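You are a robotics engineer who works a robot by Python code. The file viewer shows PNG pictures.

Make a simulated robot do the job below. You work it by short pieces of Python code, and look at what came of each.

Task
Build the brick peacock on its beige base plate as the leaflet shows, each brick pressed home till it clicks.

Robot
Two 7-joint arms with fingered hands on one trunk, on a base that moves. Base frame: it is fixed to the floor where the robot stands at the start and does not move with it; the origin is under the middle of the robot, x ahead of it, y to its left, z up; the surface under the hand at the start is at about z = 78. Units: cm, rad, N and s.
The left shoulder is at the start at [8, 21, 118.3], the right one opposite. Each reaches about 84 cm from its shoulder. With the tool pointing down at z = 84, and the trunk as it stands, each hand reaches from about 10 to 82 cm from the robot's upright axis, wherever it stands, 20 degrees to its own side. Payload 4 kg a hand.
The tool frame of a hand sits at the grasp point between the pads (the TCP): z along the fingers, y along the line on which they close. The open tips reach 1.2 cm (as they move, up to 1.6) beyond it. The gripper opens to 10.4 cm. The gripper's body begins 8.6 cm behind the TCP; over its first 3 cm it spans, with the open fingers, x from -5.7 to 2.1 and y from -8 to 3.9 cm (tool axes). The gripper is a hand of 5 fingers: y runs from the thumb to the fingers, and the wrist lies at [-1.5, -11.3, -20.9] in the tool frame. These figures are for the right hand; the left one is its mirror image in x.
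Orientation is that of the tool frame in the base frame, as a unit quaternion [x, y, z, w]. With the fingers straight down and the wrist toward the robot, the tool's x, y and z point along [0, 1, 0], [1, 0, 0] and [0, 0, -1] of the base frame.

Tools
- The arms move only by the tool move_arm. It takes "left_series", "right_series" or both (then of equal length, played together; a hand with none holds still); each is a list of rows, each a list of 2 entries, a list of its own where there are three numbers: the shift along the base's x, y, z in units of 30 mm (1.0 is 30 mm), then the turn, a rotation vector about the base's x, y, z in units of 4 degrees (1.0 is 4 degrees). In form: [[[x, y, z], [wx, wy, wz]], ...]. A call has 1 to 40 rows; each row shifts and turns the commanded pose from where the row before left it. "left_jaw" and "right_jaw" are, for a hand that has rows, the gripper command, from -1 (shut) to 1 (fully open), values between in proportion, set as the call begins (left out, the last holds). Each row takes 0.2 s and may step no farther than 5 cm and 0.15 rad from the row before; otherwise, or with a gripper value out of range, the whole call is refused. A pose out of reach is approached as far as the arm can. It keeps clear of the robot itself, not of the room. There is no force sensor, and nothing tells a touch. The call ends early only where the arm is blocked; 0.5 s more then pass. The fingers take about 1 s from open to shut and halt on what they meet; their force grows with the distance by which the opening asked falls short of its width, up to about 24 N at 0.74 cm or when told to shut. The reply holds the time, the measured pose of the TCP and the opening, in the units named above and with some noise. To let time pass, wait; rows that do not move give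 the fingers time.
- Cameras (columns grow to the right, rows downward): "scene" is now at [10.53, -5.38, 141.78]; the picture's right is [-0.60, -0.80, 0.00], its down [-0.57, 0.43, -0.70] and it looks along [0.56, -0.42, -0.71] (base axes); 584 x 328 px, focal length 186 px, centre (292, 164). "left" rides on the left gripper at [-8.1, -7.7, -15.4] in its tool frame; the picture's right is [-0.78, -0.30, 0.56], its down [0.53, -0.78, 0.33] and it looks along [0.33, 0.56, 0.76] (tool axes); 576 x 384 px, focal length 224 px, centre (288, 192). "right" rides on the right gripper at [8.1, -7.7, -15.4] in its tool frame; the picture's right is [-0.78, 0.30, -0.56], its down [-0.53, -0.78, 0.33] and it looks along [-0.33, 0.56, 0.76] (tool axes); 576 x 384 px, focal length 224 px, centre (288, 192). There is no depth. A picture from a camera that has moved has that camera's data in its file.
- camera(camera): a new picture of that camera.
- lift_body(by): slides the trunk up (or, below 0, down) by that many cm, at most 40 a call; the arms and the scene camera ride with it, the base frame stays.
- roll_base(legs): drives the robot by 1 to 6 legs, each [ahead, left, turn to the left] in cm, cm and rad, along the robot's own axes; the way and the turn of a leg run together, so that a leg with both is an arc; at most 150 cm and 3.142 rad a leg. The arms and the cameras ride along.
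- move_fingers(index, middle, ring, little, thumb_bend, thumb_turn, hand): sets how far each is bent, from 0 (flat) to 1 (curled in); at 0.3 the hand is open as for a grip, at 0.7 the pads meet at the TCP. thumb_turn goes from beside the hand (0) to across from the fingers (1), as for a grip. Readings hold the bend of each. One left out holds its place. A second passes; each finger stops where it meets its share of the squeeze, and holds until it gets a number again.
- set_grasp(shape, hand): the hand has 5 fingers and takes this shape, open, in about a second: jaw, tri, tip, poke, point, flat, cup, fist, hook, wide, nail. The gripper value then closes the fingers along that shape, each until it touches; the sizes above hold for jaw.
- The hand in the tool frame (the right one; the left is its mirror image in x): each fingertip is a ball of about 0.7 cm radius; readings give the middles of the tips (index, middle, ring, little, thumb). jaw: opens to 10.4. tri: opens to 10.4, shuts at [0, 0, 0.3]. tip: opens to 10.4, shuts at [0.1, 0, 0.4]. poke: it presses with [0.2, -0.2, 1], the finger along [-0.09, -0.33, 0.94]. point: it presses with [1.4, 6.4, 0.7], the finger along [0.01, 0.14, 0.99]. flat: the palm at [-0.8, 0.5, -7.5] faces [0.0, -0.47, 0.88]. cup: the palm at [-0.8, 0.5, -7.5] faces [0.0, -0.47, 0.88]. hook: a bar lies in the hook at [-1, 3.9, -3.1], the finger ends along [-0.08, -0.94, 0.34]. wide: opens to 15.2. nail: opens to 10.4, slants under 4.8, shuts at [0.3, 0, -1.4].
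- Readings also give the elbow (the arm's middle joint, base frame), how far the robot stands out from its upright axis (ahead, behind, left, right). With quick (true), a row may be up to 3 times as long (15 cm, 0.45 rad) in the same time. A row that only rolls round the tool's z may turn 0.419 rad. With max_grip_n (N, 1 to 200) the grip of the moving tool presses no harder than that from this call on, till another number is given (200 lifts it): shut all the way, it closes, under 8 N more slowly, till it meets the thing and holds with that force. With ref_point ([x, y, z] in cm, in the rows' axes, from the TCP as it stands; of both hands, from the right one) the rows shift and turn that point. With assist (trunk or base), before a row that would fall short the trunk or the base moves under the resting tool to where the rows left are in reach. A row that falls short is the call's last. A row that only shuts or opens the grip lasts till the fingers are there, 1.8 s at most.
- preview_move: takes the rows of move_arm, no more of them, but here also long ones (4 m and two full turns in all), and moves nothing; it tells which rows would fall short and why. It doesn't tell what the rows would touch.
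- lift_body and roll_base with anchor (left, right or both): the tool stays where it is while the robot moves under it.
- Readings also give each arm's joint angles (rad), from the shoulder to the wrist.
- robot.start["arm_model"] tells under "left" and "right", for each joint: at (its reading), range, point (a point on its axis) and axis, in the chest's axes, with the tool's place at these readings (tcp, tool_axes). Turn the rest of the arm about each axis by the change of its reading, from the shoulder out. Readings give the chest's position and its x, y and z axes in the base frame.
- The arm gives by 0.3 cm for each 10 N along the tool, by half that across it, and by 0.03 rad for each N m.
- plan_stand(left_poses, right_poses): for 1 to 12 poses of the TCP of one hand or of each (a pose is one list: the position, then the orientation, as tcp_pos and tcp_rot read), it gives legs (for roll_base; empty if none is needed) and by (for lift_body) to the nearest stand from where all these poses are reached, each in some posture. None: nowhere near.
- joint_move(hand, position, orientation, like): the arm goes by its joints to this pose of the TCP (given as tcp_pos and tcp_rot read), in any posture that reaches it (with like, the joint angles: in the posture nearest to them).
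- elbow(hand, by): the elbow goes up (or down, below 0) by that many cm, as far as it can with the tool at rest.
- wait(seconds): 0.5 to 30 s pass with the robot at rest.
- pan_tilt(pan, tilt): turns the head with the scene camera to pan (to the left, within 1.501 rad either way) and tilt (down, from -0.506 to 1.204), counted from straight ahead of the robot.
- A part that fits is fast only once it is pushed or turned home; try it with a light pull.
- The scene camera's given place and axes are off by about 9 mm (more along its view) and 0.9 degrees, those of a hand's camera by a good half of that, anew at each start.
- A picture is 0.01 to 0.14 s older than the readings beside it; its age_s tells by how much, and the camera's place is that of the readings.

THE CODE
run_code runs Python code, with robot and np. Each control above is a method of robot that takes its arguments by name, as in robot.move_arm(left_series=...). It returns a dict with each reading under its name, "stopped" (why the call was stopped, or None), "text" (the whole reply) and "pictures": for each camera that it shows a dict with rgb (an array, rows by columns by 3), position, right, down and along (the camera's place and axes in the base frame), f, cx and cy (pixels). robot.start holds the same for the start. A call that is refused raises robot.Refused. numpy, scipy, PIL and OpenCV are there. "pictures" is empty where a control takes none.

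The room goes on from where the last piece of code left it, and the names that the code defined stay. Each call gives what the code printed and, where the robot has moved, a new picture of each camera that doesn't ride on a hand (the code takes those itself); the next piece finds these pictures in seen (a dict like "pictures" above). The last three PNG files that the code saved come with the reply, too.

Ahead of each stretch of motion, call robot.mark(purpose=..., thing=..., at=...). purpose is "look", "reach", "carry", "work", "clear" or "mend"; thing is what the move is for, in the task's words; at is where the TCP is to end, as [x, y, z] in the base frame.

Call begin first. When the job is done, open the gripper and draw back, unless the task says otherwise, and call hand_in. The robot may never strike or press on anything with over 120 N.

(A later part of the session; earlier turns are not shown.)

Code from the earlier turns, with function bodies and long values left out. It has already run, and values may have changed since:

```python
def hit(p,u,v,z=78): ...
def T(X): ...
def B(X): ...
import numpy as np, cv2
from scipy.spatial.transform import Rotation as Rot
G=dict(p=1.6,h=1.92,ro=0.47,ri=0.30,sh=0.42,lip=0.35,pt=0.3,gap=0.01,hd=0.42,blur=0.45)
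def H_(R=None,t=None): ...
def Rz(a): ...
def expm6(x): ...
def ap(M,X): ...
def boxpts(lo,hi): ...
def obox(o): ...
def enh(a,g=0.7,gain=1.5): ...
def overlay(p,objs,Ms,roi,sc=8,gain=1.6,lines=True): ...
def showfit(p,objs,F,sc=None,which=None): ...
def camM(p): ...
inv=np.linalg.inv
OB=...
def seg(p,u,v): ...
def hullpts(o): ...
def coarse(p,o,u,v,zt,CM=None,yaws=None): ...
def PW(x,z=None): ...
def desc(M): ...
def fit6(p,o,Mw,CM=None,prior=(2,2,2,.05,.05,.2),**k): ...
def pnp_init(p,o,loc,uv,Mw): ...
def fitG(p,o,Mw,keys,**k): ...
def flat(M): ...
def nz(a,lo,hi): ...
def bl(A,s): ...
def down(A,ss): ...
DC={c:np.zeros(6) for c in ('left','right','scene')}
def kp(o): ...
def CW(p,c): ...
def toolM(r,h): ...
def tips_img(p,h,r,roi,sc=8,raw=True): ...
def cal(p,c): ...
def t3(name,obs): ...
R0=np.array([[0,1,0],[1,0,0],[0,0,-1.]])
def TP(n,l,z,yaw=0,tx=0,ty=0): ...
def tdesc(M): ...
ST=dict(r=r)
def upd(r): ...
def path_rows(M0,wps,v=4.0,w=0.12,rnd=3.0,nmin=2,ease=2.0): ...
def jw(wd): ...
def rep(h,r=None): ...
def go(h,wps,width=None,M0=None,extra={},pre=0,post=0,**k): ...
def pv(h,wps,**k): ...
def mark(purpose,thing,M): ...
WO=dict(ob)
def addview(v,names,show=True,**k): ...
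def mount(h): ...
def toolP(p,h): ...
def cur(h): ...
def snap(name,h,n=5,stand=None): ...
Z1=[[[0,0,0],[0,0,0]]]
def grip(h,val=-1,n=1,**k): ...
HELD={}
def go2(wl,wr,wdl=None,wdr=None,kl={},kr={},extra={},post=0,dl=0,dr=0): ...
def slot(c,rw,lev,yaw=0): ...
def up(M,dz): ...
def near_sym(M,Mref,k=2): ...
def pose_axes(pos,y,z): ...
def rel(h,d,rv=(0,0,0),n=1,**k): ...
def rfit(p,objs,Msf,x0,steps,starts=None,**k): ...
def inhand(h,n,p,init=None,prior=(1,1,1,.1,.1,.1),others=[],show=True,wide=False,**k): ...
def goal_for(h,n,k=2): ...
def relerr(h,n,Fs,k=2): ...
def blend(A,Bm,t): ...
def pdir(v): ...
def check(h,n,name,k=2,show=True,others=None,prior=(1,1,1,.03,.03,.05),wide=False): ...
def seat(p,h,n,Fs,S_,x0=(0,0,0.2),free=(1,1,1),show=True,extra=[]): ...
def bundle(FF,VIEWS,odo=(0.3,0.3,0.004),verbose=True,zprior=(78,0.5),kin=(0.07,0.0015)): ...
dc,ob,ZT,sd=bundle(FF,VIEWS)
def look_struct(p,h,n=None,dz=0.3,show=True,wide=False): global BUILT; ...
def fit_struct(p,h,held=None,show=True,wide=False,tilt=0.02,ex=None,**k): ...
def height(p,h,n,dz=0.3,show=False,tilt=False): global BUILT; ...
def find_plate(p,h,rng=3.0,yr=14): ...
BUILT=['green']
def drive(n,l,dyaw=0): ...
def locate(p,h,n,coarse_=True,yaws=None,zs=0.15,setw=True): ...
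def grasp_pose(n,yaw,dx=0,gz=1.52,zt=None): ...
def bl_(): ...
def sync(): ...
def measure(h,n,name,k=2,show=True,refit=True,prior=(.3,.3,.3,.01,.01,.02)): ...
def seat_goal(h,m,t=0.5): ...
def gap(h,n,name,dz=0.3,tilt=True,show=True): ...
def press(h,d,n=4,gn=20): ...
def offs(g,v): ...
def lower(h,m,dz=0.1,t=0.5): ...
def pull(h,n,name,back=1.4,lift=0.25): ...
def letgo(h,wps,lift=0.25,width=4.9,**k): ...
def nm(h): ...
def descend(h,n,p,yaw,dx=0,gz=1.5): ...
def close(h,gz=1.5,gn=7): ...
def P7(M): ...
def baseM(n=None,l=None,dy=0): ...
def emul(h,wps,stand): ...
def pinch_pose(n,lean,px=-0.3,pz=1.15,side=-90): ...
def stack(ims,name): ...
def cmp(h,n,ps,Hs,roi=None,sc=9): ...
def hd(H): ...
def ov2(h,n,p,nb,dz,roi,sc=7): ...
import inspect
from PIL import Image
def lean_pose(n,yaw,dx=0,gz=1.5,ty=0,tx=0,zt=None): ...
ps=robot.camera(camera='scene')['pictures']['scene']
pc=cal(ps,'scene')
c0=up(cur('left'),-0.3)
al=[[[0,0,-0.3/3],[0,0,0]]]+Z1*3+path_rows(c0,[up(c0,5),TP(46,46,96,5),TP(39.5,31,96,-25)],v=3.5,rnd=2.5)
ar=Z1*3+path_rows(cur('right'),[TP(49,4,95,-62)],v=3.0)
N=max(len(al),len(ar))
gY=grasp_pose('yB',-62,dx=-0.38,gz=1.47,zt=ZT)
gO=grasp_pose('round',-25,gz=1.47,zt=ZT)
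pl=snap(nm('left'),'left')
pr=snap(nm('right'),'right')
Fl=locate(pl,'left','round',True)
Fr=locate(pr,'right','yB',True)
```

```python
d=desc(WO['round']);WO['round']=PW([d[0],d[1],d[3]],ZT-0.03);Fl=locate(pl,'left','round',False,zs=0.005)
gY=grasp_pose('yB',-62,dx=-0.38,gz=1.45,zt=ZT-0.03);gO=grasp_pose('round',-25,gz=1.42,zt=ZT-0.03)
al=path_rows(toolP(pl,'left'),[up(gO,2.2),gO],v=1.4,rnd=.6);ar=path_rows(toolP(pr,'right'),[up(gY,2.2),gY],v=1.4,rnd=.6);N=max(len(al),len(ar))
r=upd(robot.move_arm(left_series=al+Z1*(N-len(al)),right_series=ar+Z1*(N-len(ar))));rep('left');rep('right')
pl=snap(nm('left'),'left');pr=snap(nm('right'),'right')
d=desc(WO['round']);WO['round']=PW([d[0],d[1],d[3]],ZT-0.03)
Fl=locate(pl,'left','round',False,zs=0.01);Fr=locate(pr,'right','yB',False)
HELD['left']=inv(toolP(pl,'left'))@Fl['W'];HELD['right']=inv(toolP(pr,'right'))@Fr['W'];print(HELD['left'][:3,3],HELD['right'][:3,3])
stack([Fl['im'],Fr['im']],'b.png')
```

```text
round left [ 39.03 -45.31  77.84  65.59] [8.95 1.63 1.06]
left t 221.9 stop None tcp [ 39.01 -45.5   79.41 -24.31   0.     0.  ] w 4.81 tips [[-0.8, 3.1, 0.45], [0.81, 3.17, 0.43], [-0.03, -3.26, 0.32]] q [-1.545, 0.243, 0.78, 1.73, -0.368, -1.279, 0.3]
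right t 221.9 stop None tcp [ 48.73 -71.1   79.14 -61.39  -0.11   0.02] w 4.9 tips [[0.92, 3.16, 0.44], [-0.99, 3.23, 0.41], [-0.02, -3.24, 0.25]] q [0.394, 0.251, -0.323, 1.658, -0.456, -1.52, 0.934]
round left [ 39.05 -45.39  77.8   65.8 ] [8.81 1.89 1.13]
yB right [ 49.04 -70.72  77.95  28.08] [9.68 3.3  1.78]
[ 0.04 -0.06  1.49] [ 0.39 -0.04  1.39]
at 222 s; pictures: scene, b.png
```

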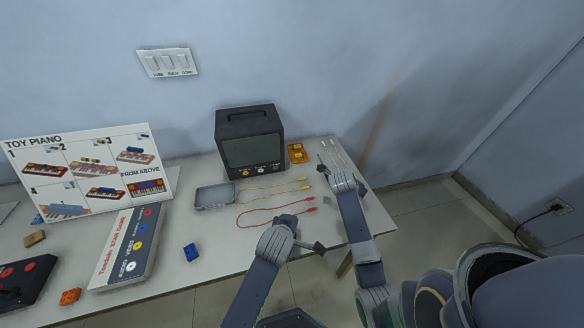

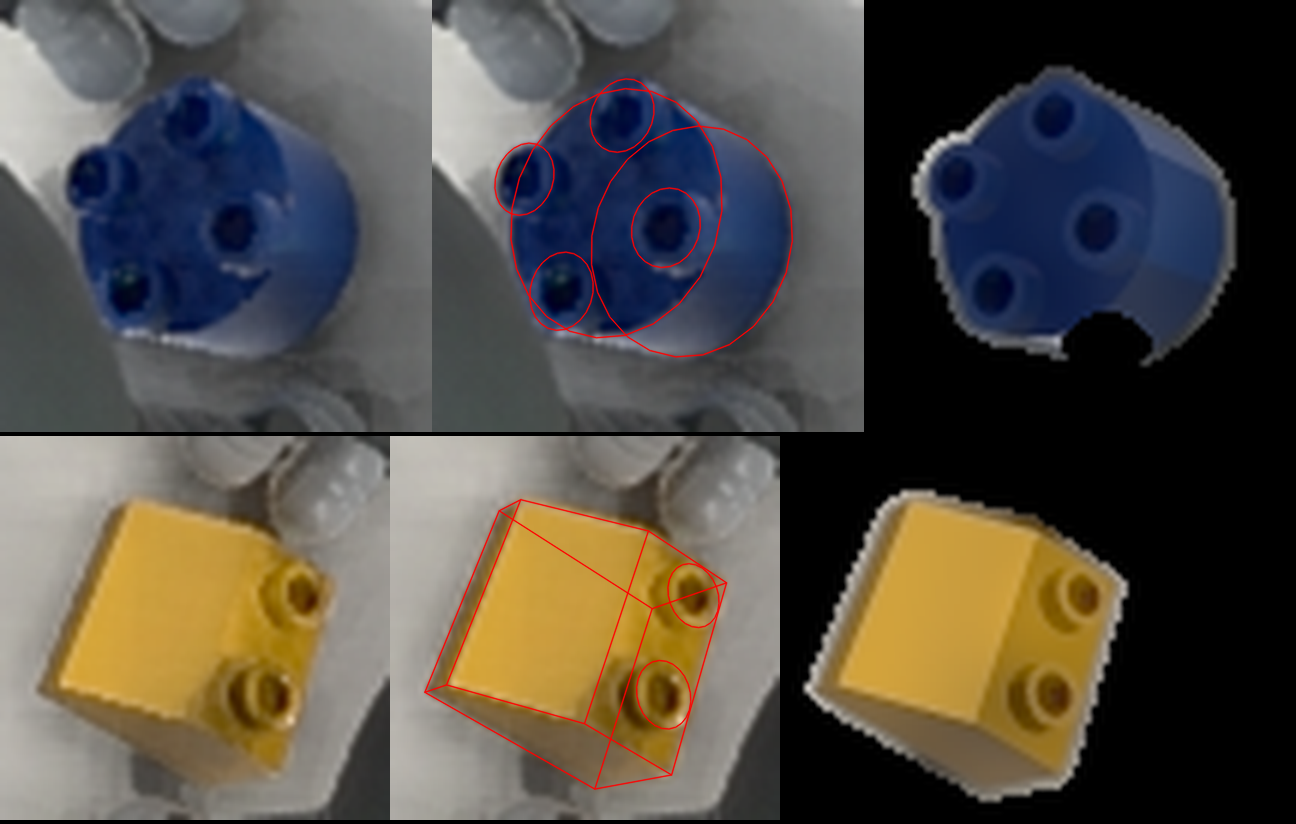

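```python
r=upd(robot.move_arm(left_series=[[[0,0,-0.05/3],[0,0,0]]]+Z1*5,right_series=Z1*6,left_jaw=-1,right_jaw=-1,max_grip_n=7));rep('left');rep('right')
HELD['left']=H_(None,[0,-0.05,-0.05])@HELD['left'];HELD['right']=H_(None,[0,-0.08,0.03])@HELD['right']
mark('carry','yellow slope brick',up(cur('right'),3.5))
row=[[0,0,3.5/9],[0,0,0]]
r=upd(robot.move_arm(left_series=[row]*3,right_series=[row]*3));rep('left');rep('right')
pl=snap(nm('left'),'left');pr=snap(nm('right'),'right')
Fl=inhand('left','round',pl,wide=True,show=False,prior=(1,1,.05,.1,.1,.1));Fr=inhand('right','yB',pr,wide=True,show=False)
stack([showfit(pl,[OB['round']],Fl),showfit(pr,[OB['yB']],Fr)],'b.png')
```

```text
left t 224.2 stop None tcp [ 39.04 -45.4   79.29 -24.31   0.     0.  ] w 2.36 tips [[-1.01, 1.63, 0.39], [0.9, 1.83, 0.42], [0.04, -2.19, 0.3]] q [-1.545, 0.241, 0.78, 1.728, -0.368, -1.278, 0.302]
right t 224.2 stop None tcp [ 48.73 -71.09  79.15 -61.39   0.     0.  ] w 2.49 tips [[0.75, 1.93, 0.46], [-0.88, 1.82, 0.43], [0.02, -2.46, 0.27]] q [0.394, 0.253, -0.321, 1.658, -0.454, -1.522, 0.932]
left t 225.3 stop None tcp [ 39.22 -45.41  82.74 -24.31   0.     0.  ] w 2.38 tips [[-1.01, 1.63, 0.39], [0.9, 1.83, 0.42], [0.04, -2.19, 0.3]] q [-1.517, 0.304, 0.761, 1.794, -0.389, -1.381, 0.241]
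right t 225.3 stop None tcp [ 48.88 -71.06  82.78 -61.39  -0.11   0.02] w 2.49 tips [[0.75, 1.93, 0.46], [-0.88, 1.82, 0.43], [0.02, -2.46, 0.27]] q [0.384, 0.307, -0.314, 1.724, -0.442, -1.632, 0.885]
in hand [0.21 0.14 1.73] ypr [88.27  0.52 -0.16] world [ 39.37 -45.27  80.84  64.01   0.5   -0.15] [10.72  2.12  1.15]
in hand [0.09 0.15 1.82] ypr [87.4   1.74 -2.12] world [ 49.02 -71.1   81.09  25.82   1.77  -2.21] [11.45  4.26  2.37]
at 225 s; pictures: scene, b.png
```

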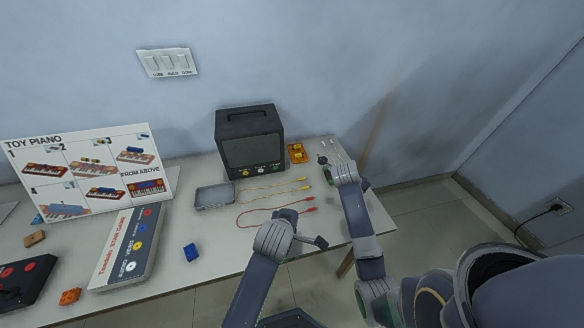

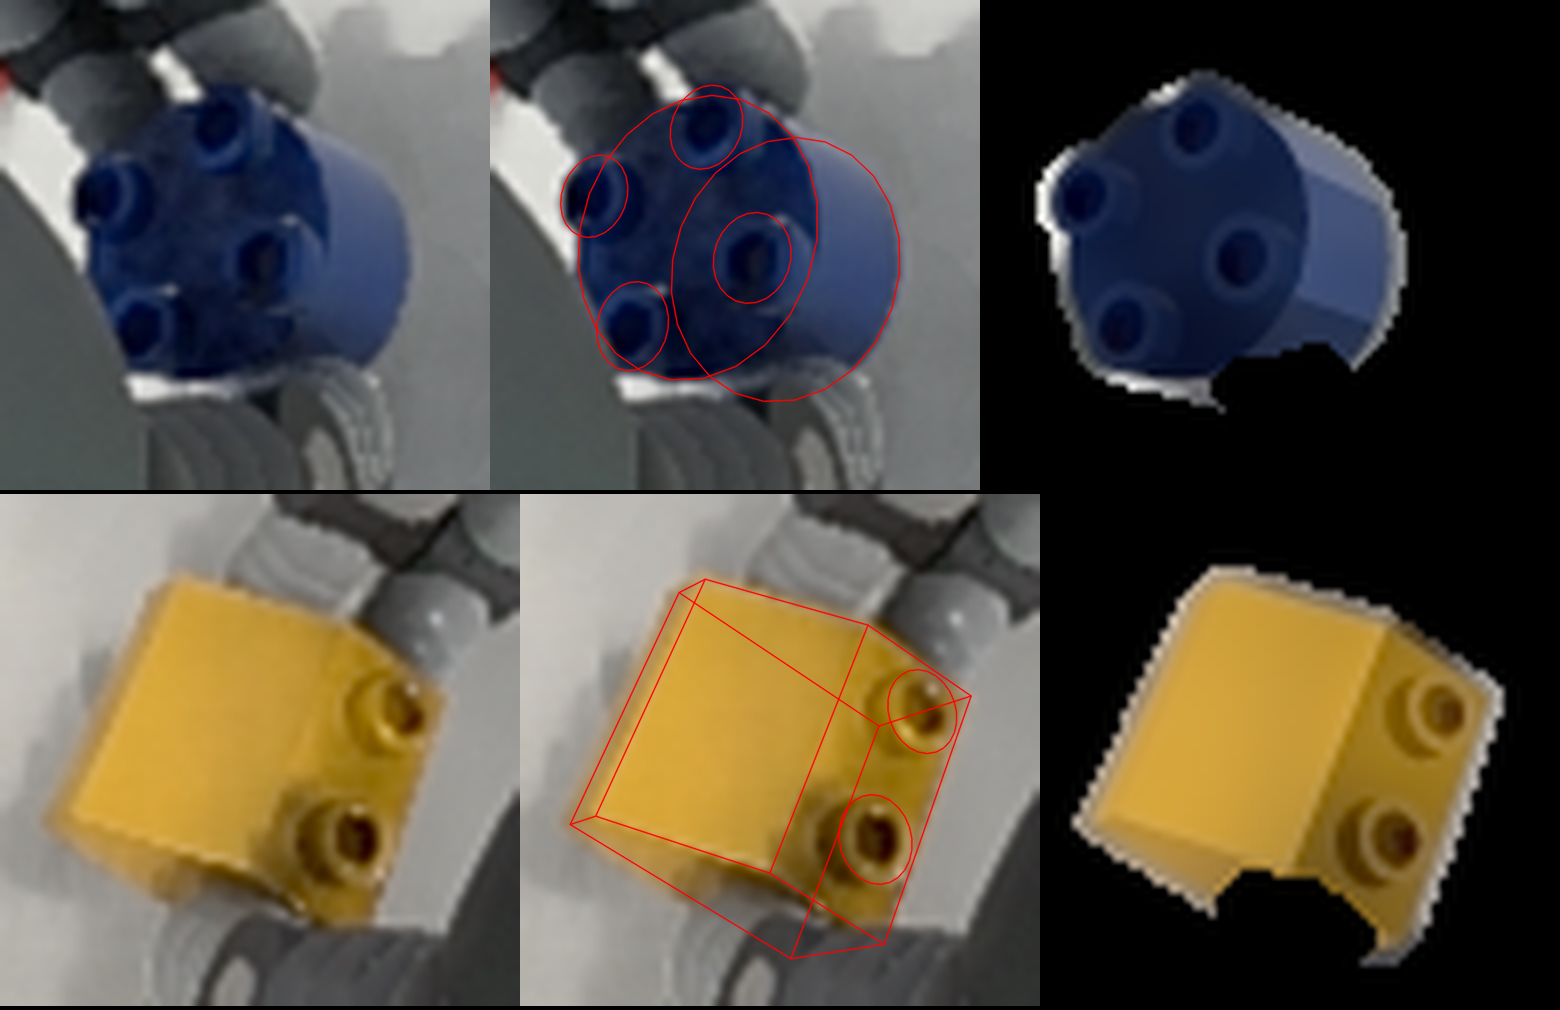

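```python
def inhand_z(h,n,p,z,H0=None,tilt=0.02,others=[],setH=True):
    """in-hand fit with the depth of the grip fixed"""
    E=mount(h)@expm6(DC[h]);H0=(HELD[h] if H0 is None else H0).copy();c=E[:3,3];H0[:3,3]=c+(H0[:3,3]-c)*(z-c[2])/(H0[2,3]-c[2])
    objs=[OB[n]]+[OB[q] for q in others];Mo=[inv(CW(p,h))@WO[q] for q in others]
    f=lambda x:H_(None,[x[0],x[1],0])@H0@expm6([0,0,0,x[2],x[3],x[4]])
    F=rfit(p,objs,lambda x:[inv(E)@f(x)]+Mo,np.zeros(5),[.03,.03,.012,.012,.012],prior=[1,1,tilt,tilt,.1],focus=[0])
    H=E@F['Ms'][0];print('in hand',H[:3,3],'ypr',Rot.from_matrix(R0@H[:3,:3]).as_euler('ZYX',degrees=True),F['rms'])
    if setH: HELD[h]=H
    return F
def upright(H):
    y=Rot.from_matrix(R0@H[:3,:3]).as_euler('ZYX',degrees=True)[0];return H_(R0.T@Rz(y),H[:3,3])
Fl=inhand_z('left','round',pl,1.46,upright(HELD['left']),tilt=0.005);Fr=inhand_z('right','yB',pr,1.42,upright(HELD['right']),tilt=0.005)
stack([showfit(pl,[OB['round']],Fl),showfit(pr,[OB['yB']],Fr)],'b.png')
print(G)
```

```text
in hand [0.07 0.03 1.46] ypr [88.04  0.6  -0.2 ] [12.26  2.18  1.15]
in hand [ 0.37 -0.11  1.42] ypr [86.57  0.25 -0.03] [10.74  3.84  2.04]
{'p': 1.6, 'h': 1.92, 'ro': 0.47, 'ri': 0.3, 'sh': 0.45, 'lip': 0.65, 'pt': 0.6, 'gap': 0.025, 'hd': 0.42, 'blur': 0.3, 'cblur': 1.0}
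at 225 s; pictures: b.png
```

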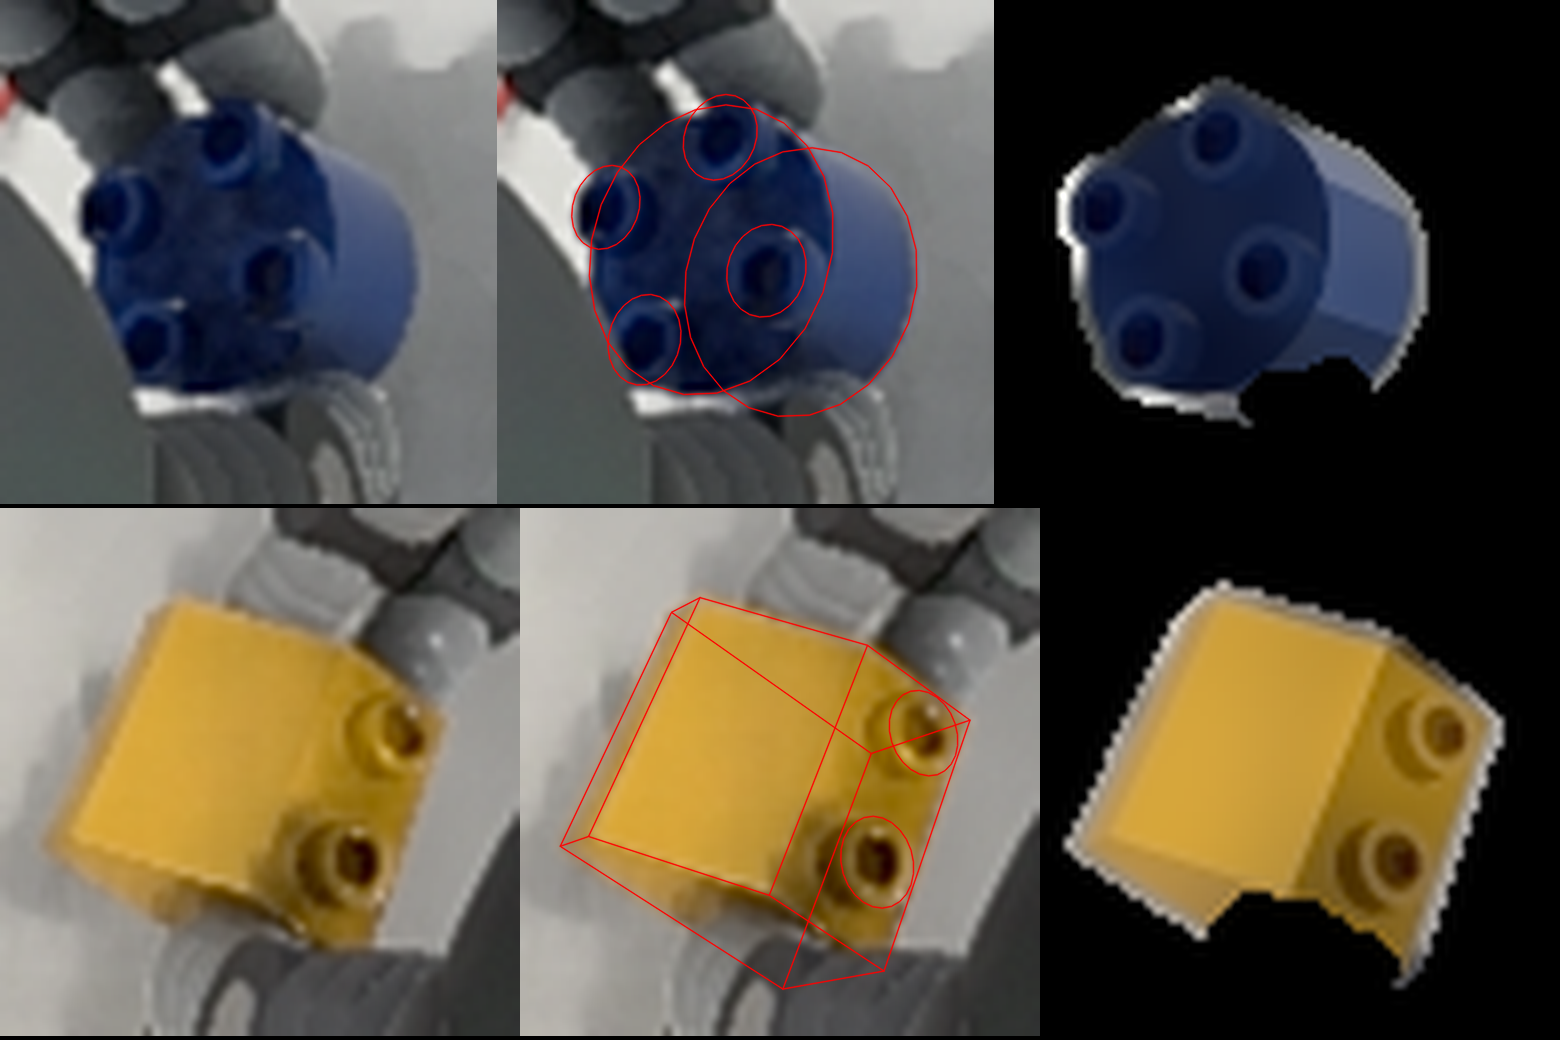

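```python
gR=goal_for('right','yB',1);print(tdesc(gR))
mark('carry','yellow slope brick',gR)
wl=[TP(39,-43,91,-24),TP(38.5,-25,97,-24),TP(38,3,97,-24)]
wr=[TP(48.5,-69,90,-55),TP(47,-55,95,-20),TP(46,-31,95,20)]
r=go2(wl,wr,kl=dict(v=3.8),kr=dict(v=3.5))
r=drive(2,38.5,0)
print('L elbow',T(r['left_elbow']),'R elbow',T(r['right_elbow']))
p=snap(nm('right'),'right');pl=snap(nm('left'),'left')
find_plate(p,'right');Fs=fit_struct(p,'right',held='yB',wide=True)
Image.fromarray(np.hstack([pl['rgb'],p['rgb']]).astype(np.uint8)).resize((1728,576),Image.LANCZOS).save('a.png')
```

```text
[48.86 55.7  85.66 23.25  0.02  0.25]
left t 229.9 stop None tcp [ 38.06   2.83  97.14 -24.31   0.3    0.39] w 2.38 tips [[-0.91, 1.81, 0.42], [1.04, 1.81, 0.41], [0.04, -2.19, 0.3]] q [-0.044, 1.705, 1.67, 1.95, -1.176, -1.859, -2.274]
right t 229.9 stop None tcp [ 46.08 -31.05  94.91  19.99   0.21  -0.14] w 2.57 tips [[0.75, 1.93, 0.46], [-0.88, 1.82, 0.43], [0.02, -2.46, 0.27]] q [-0.209, 0.679, -0.611, 1.817, 0.096, -1.796, 0.515]
base [ 1.42 38.86] 0.1516013670268038 None t 234.3 w 2.28 2.49
L elbow [ 39.07  56.77 122.67] R elbow [26.99 20.64 94.16]
coarse plate [ 33.29  46.14  53.11 -70.18]
plate [ 46.09  53.1   77.99 -70.81   0.25  -0.64] [12.77  1.49  1.29]
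at 234 s; pictures: scene, f.png, a.png
```

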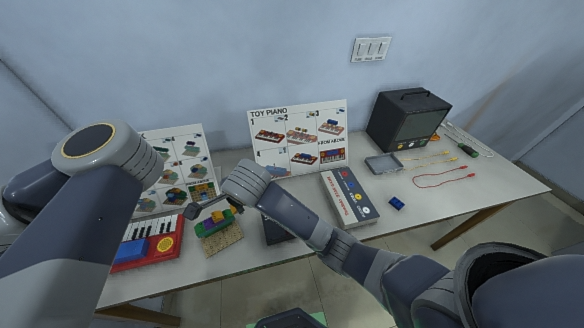

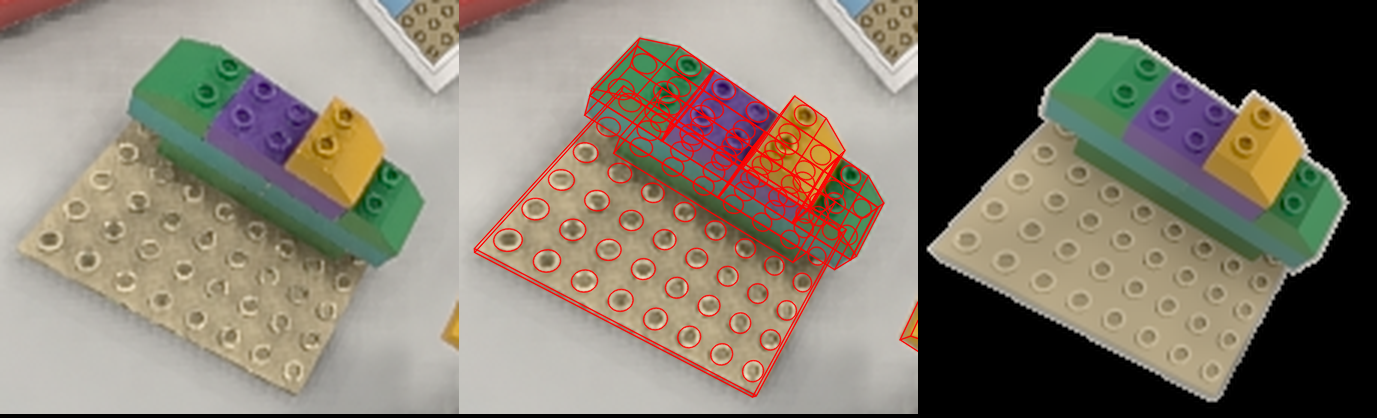

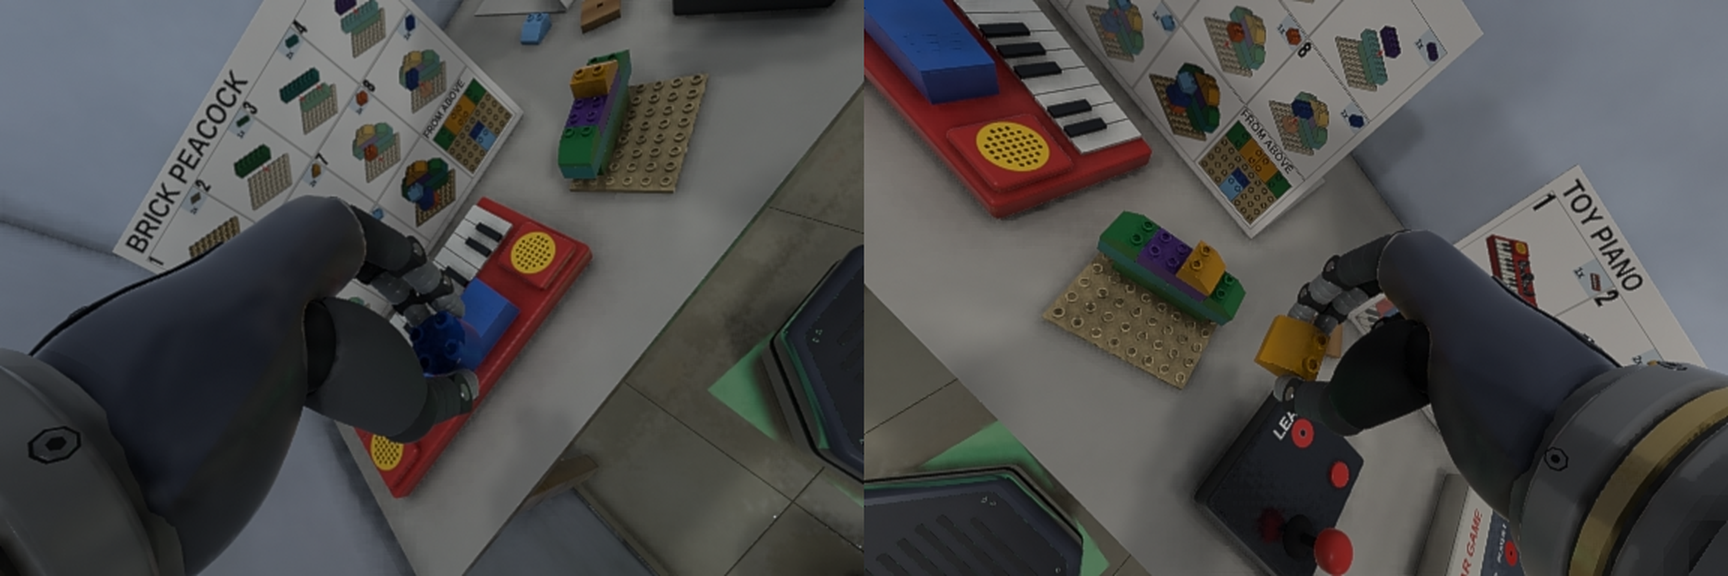

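```python
WO['plate']=flat(Fs['W']);WO['plate'][2,3]=ZT;sync()
AM=robot.start['arm_model']
def chestM(r=None):
    r=r or ST['r'];k=[x for x in r if 'chest' in x];return H_(np.array(r['chest axes']).T,r[[x for x in k if 'axes' not in x][0]])
def fk(h,q,C=None):
    a=AM[h];M=np.eye(4);pts=[]
    for i in range(7):
        pts.append(ap(M,[a['point'][i]])[0]);Rm=Rot.from_rotvec(np.array(a['axis'][i])*(q[i]-a['at'][i])).as_matrix();P=np.array(a['point'][i]);M=M@H_(Rm,P-Rm@P)
    C=chestM() if C is None else C
    return C@M@H_(np.array(a['tool_axes']).T,a['tcp']),ap(C,np.array(pts))
print([k for k in ST['r'] if 'chest' in k])
M,pts=fk('left',ST['r']['left_joint angles']);print(tdesc(M),tdesc(cur('left')));print(np.round([T(x) for x in pts],1));print(AM['left']['range'])
from scipy.optimize import least_squares
def ik(h,Mg,q0,wq=0.3,C=None,el=None):
    lo,hi=np.array(AM[h]['range']).T
    def f(q):
        M,pts=fk(h,q,C);e=[M[:3,3]-Mg[:3,3],30*Rot.from_matrix(M[:3,:3]@Mg[:3,:3].T).as_rotvec(),wq*(q-np.array(q0))]
        if el is not None: e.append(0.03*(pts[3]-el))
        return np.concatenate(e)
    s=least_squares(f,np.clip(q0,lo+1e-3,hi-1e-3),bounds=(lo,hi));M,pts=fk(h,s.x,C);return s.x,np.linalg.norm(f(s.x)[:6]),T(pts[3]),T(pts[5])
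for P in [(48,90,93,10),(50,88,92,-10),(48,85,92,-25),(52,90,91,-25)]:
    print(P,*ik('left',TP(*P),[-0.5,0.5,0.8,2.0,-0.4,-1.6,-0.5]))
    print(P,*ik('left',TP(*P),ST['r']['left_joint angles']))
pc=cal(pl,'left');pr_=cal(p,'right');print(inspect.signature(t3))
```

```text
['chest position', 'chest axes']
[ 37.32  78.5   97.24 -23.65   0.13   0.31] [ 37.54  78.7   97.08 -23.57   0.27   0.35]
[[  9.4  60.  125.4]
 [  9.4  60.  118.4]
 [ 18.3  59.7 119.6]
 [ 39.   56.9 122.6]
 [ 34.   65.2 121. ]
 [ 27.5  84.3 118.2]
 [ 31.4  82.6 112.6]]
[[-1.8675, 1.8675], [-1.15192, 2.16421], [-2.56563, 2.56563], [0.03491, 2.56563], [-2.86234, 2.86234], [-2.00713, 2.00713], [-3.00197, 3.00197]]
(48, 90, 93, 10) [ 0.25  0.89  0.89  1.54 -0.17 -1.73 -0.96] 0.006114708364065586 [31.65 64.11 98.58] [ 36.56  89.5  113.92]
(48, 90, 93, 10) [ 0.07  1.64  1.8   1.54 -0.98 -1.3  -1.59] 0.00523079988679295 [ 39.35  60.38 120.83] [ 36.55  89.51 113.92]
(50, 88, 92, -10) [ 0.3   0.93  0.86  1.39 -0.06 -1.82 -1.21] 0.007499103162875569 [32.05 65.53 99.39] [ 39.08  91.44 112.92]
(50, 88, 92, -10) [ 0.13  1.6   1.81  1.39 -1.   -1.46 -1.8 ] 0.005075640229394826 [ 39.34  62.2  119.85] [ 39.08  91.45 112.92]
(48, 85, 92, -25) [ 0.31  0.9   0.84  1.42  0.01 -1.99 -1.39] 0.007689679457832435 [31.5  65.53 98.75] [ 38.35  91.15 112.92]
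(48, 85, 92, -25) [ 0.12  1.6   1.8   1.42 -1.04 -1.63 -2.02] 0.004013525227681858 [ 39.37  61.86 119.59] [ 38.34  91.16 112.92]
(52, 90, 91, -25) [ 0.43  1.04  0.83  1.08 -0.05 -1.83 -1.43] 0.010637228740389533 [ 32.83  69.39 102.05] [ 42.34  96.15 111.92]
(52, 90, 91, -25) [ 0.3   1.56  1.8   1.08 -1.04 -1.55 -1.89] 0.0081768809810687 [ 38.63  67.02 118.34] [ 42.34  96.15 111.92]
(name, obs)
at 234 s; pictures: none, as the robot has not moved
```

```python
gR=goal_for('right','yB',1);a=offs(gR,[-0.7,0,0])
r=go2([TP(51,89,93,-24)],[up(offs(gR,[1.5,-1,0]),6.5),up(a,5.5)],kl=dict(v=3.2),kr=dict(v=2.6,rnd=2),dr=3)
print('L elbow',T(r['left_elbow']),'R wrist',T(ap(cur('right'),[[-1.5,-11.3,-20.9]])[0]),'R cam at goal',T(ap(gR,[[8.1,-7.7,-15.4]])[0]))
m=measure('right','yB',nm('right'),k=1,refit=False)
Image.fromarray(m['p']['rgb'].astype(np.uint8)).resize((1152,768),Image.LANCZOS).save('a.png')
```

```text
left t 236.7 stop None tcp [ 51.01  88.95  93.15 -24.2    0.03  -0.23] w 2.41 tips [[-0.91, 1.69, 0.48], [0.89, 1.74, 0.37], [0.0, -2.17, 0.32]] q [0.243, 1.628, 1.812, 1.204, -1.094, -1.574, -1.918]
right t 236.7 stop None tcp [48.67 56.18 91.03 22.5  -0.16  0.04] w 2.45 tips [[0.91, 1.98, 0.33], [-0.88, 1.82, 0.43], [-0.01, -2.43, 0.27]] q [-0.452, 0.824, -0.621, 1.381, 0.07, -1.543, 0.663]
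L elbow [ 38.82  65.38 120.64] R wrist [ 38.8   50.42 111.94] R cam at goal [ 38.65  59.82 101.09]
plate [ 46.23  53.22  77.96 -70.95  -0.05  -0.44] [12.47  1.28  1.01]
brick off its slot (plate axes: right, back, up; deg): [-0.78 -0.08  5.37  0.69  0.   -0.01]
at 237 s; pictures: scene, f.png, a.png
```

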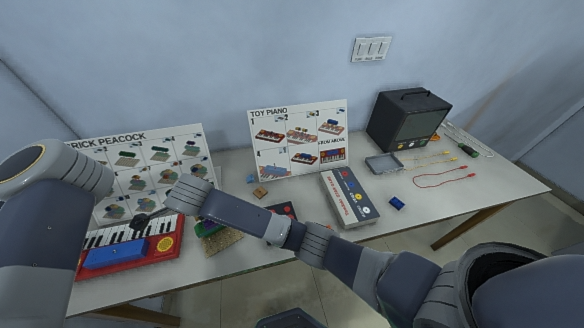

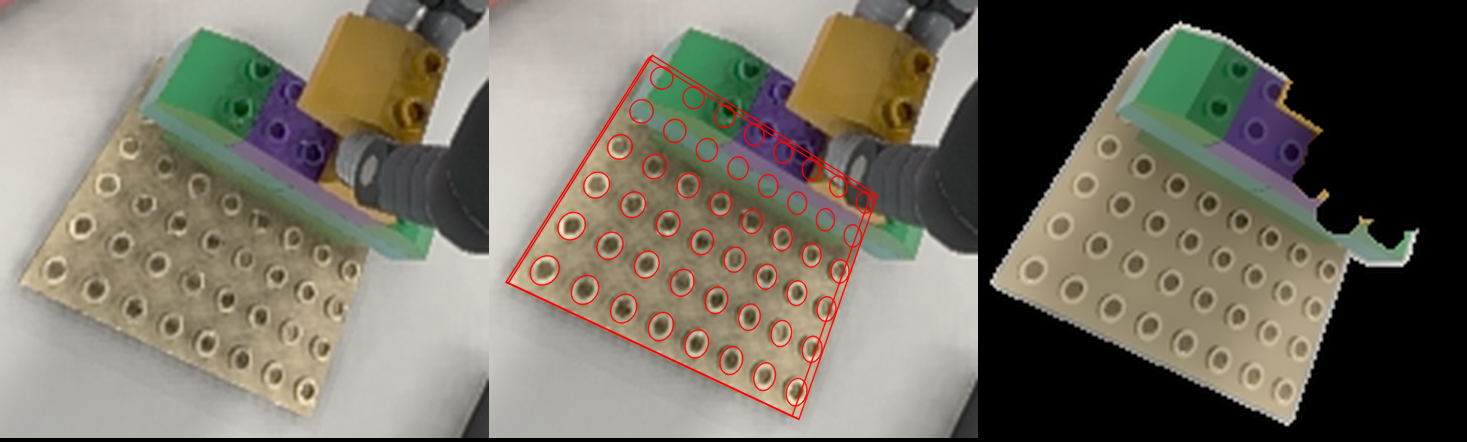

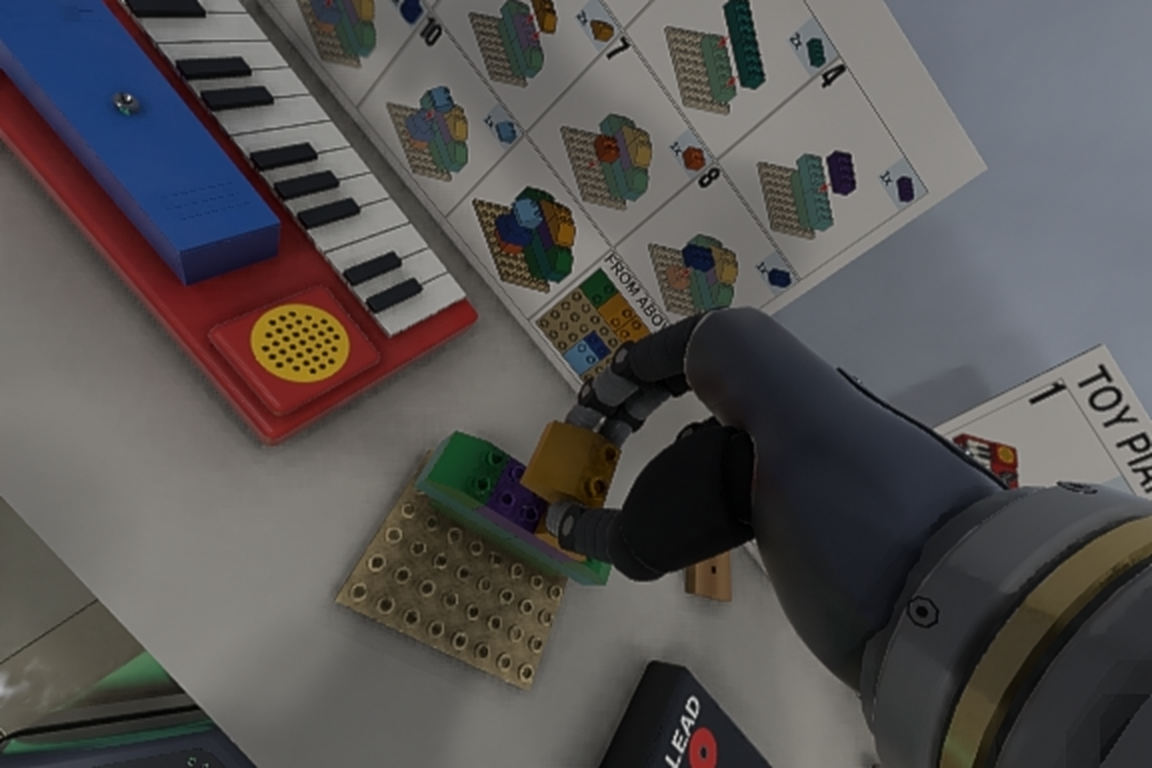

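```python
WO['plate']=flat(WO['plate']);sync()
gR=goal_for('right','yB',1);a=offs(gR,[-0.6,0,0])
r=go('right',[up(a,1.1)],M0=toolP(m['p'],'right'),v=1.4,ease=2)
m=measure('right','yB',nm('right'),k=1,refit=False)
F=inhand_z('right','yB',m['p'],1.42,tilt=0.01,others=['plate']+BUILT,setH=False);m['H1']=mount('right')@expm6(DC['right'])@F['Ms'][0]
stack([showfit(m['p'],[OB['yB']],F,which=[0])],'b.png')
```

```text
right t 238.1 stop None tcp [48.71 56.01 86.82 22.5   0.1   0.06] w 2.45 tips [[0.91, 1.98, 0.33], [-0.88, 1.82, 0.43], [-0.01, -2.43, 0.27]] q [-0.44, 0.745, -0.639, 1.346, 0.033, -1.44, 0.674]
plate [ 46.14  53.15  78.04 -70.87  -0.05  -0.32] [12.95  1.22  1.38]
brick off its slot (plate axes: right, back, up; deg): [-0.57 -0.08  1.15  0.33 -0.09 -0.  ]
in hand [ 0.42 -0.15  1.42] ypr [87.71 -1.05  0.07] [8.89 2.78 1.32]
at 238 s; pictures: scene, f.png, b.png
```

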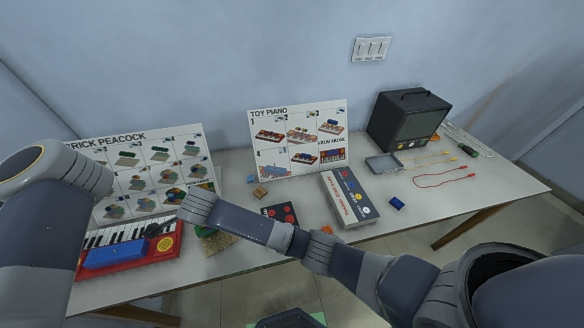

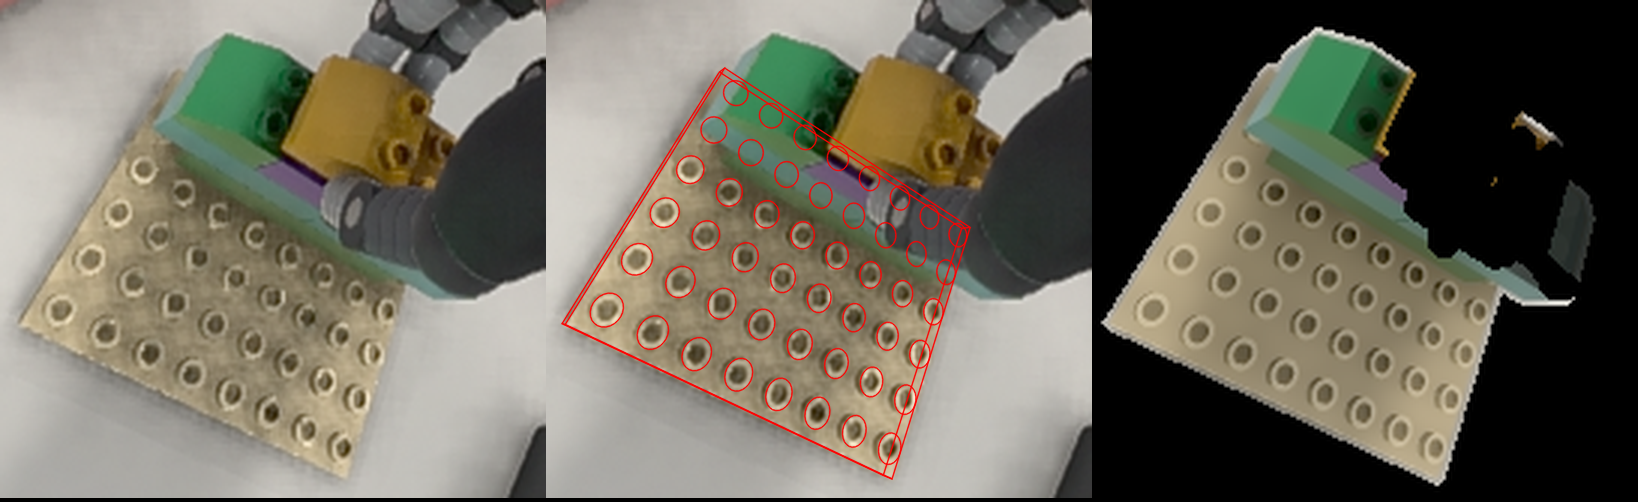

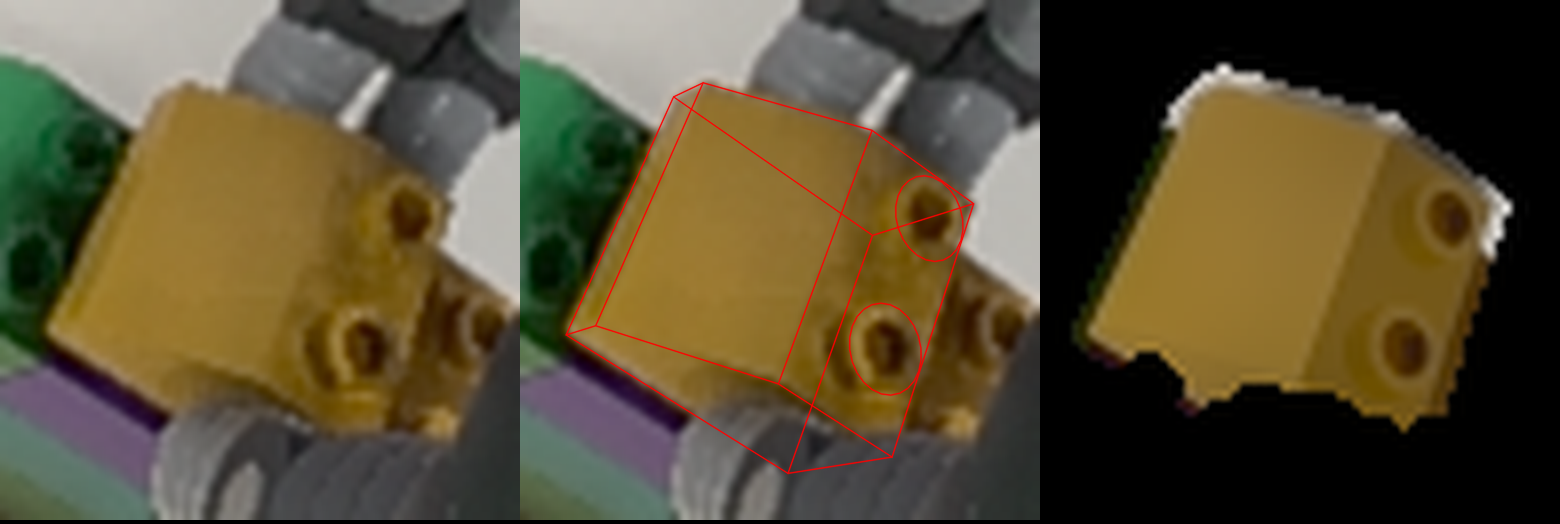

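```python
m['Fs']['W']=H_(None,B([0.03,-0.02,0])+[0,0,-0.1])@m['Fs']['W']
lower('right',m,dz=0.15,t=0.6)
d=gap('right','yB',nm('right'),dz=0.3)
m2=measure('right','yB',nm('right'),k=1)
```

```text
right t 239.6 stop None tcp [49.21 55.53 85.98 21.99  0.43 -0.28] w 2.44 tips [[0.87, 1.82, 0.35], [-0.88, 1.82, 0.43], [-0.01, -2.43, 0.27]] q [-0.431, 0.733, -0.639, 1.33, 0.026, -1.424, 0.67]
plate [ 46.14  53.36  77.94 -70.91  -0.05  -0.12] [12.99  1.2   1.53]
seat yB [ 0.   -0.    0.37] [0. 0. 0.] [9.74 3.03 1.44]
  dz, tilt [ 0.33  0.51 -1.35]
chest tilt -0.0026 tool [49.01 55.58 85.93 21.98  0.29 -0.25]
plate [ 46.15  53.35  77.93 -70.92  -0.11  -0.15] [12.8   1.32  1.51]
brick off its slot (plate axes: right, back, up; deg): [ 0.05  0.05  0.23 -0.16  0.38  0.15]
in hand [ 0.39 -0.16  1.38] ypr [87.26 -0.76  0.58] world [ 48.7   55.88  84.54 109.25  -0.5    0.86] [9.3  2.92 1.39]
brick off its slot (plate axes: right, back, up; deg): [ 0.06  0.03  0.27 -0.71  0.61  0.17]
at 240 s; pictures: scene, h.png, f.png
```

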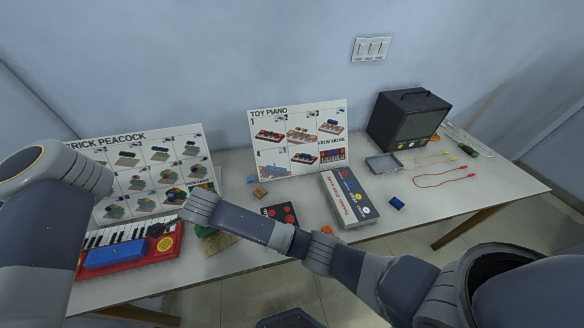

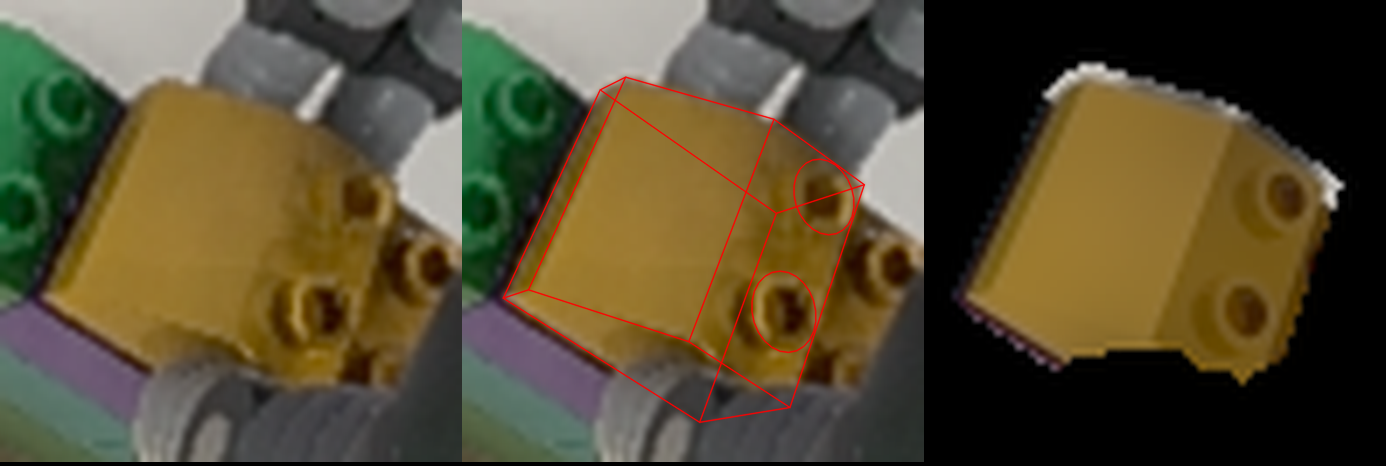

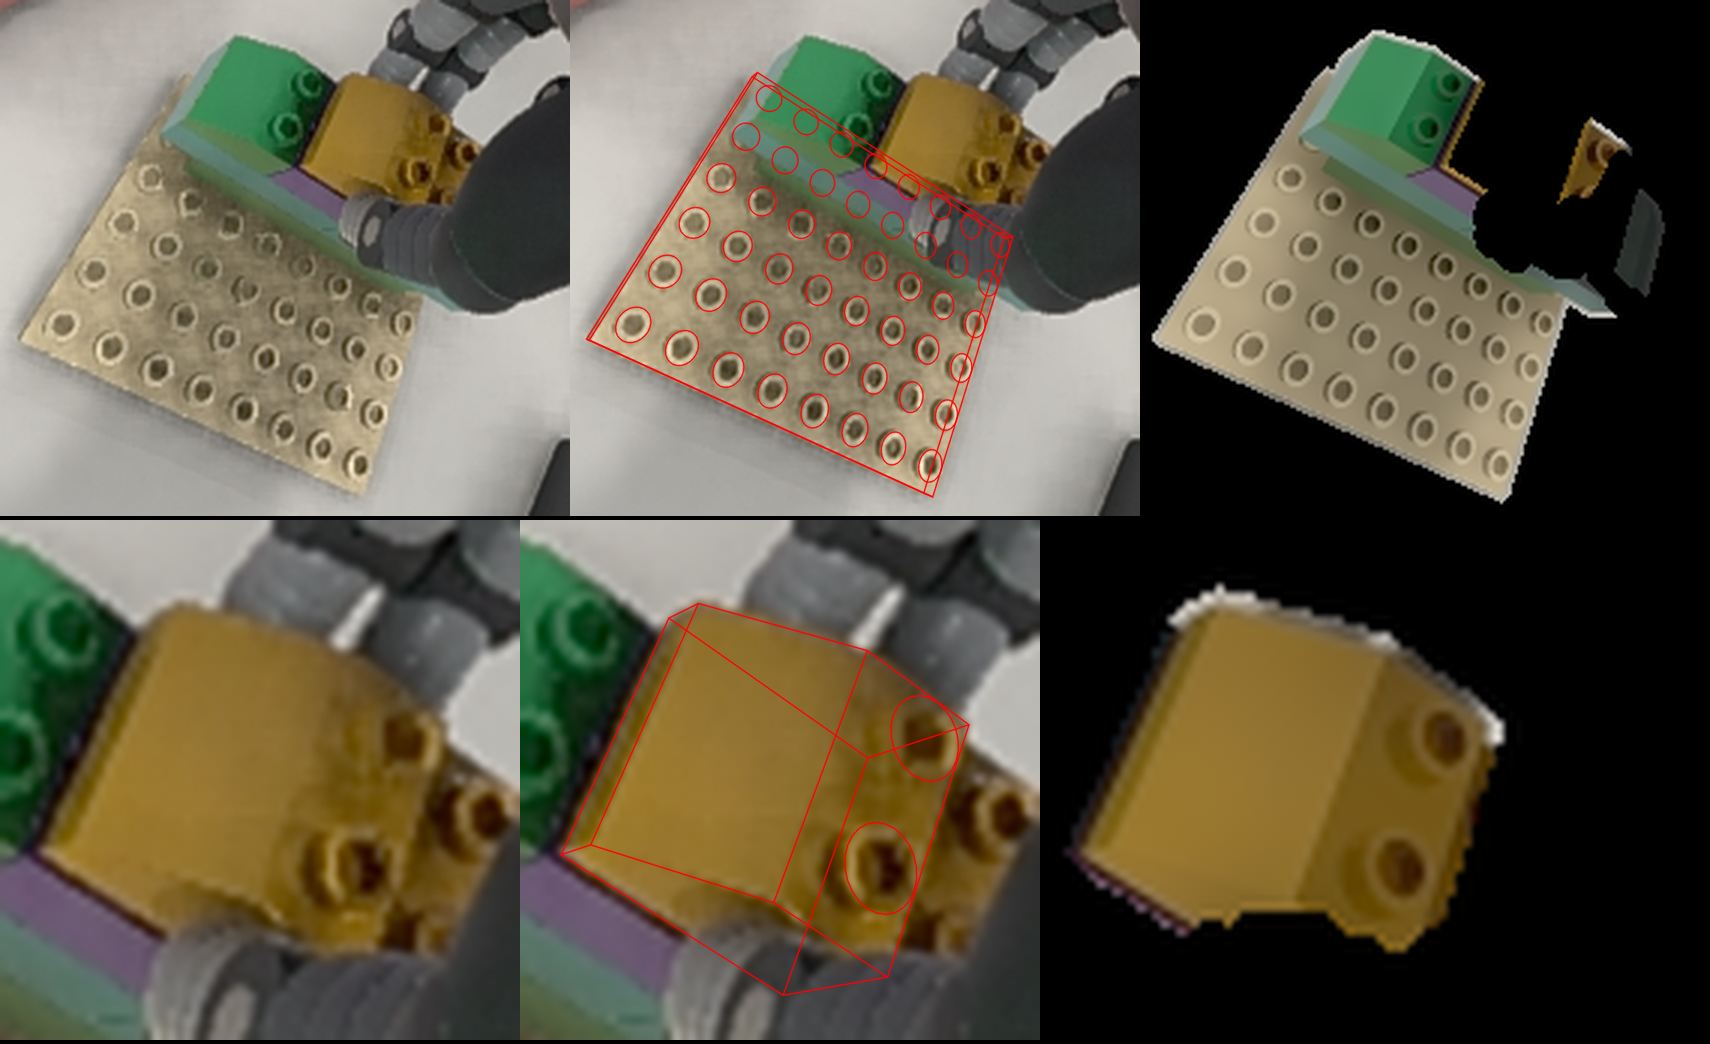

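```python
mark('work','yellow slope brick',up(cur('right'),-0.4))
press('right',1.3,gn=15)
d=gap('right','yB',nm('right'),dz=0.1)
```

```text
right t 240.9 stop None tcp [49.04 55.5  85.44 21.99 -0.2  -0.12] w 2.34 tips [[0.83, 1.66, 0.4], [-0.83, 1.6, 0.4], [-0.01, -2.43, 0.27]] q [-0.429, 0.723, -0.639, 1.321, 0.017, -1.396, 0.674]
plate [ 46.14  53.27  77.9  -70.92  -0.18  -0.23] [12.67  1.2   1.39]
seat yB [ 0.   -0.    0.01] [0. 0. 0.] [9.4  2.96 1.49]
  dz, tilt [-0.05  0.6  -1.53]
chest tilt -0.0008 tool [49.06 55.55 85.42 22.08 -0.27 -0.1 ]
at 241 s; pictures: scene, h.png
```

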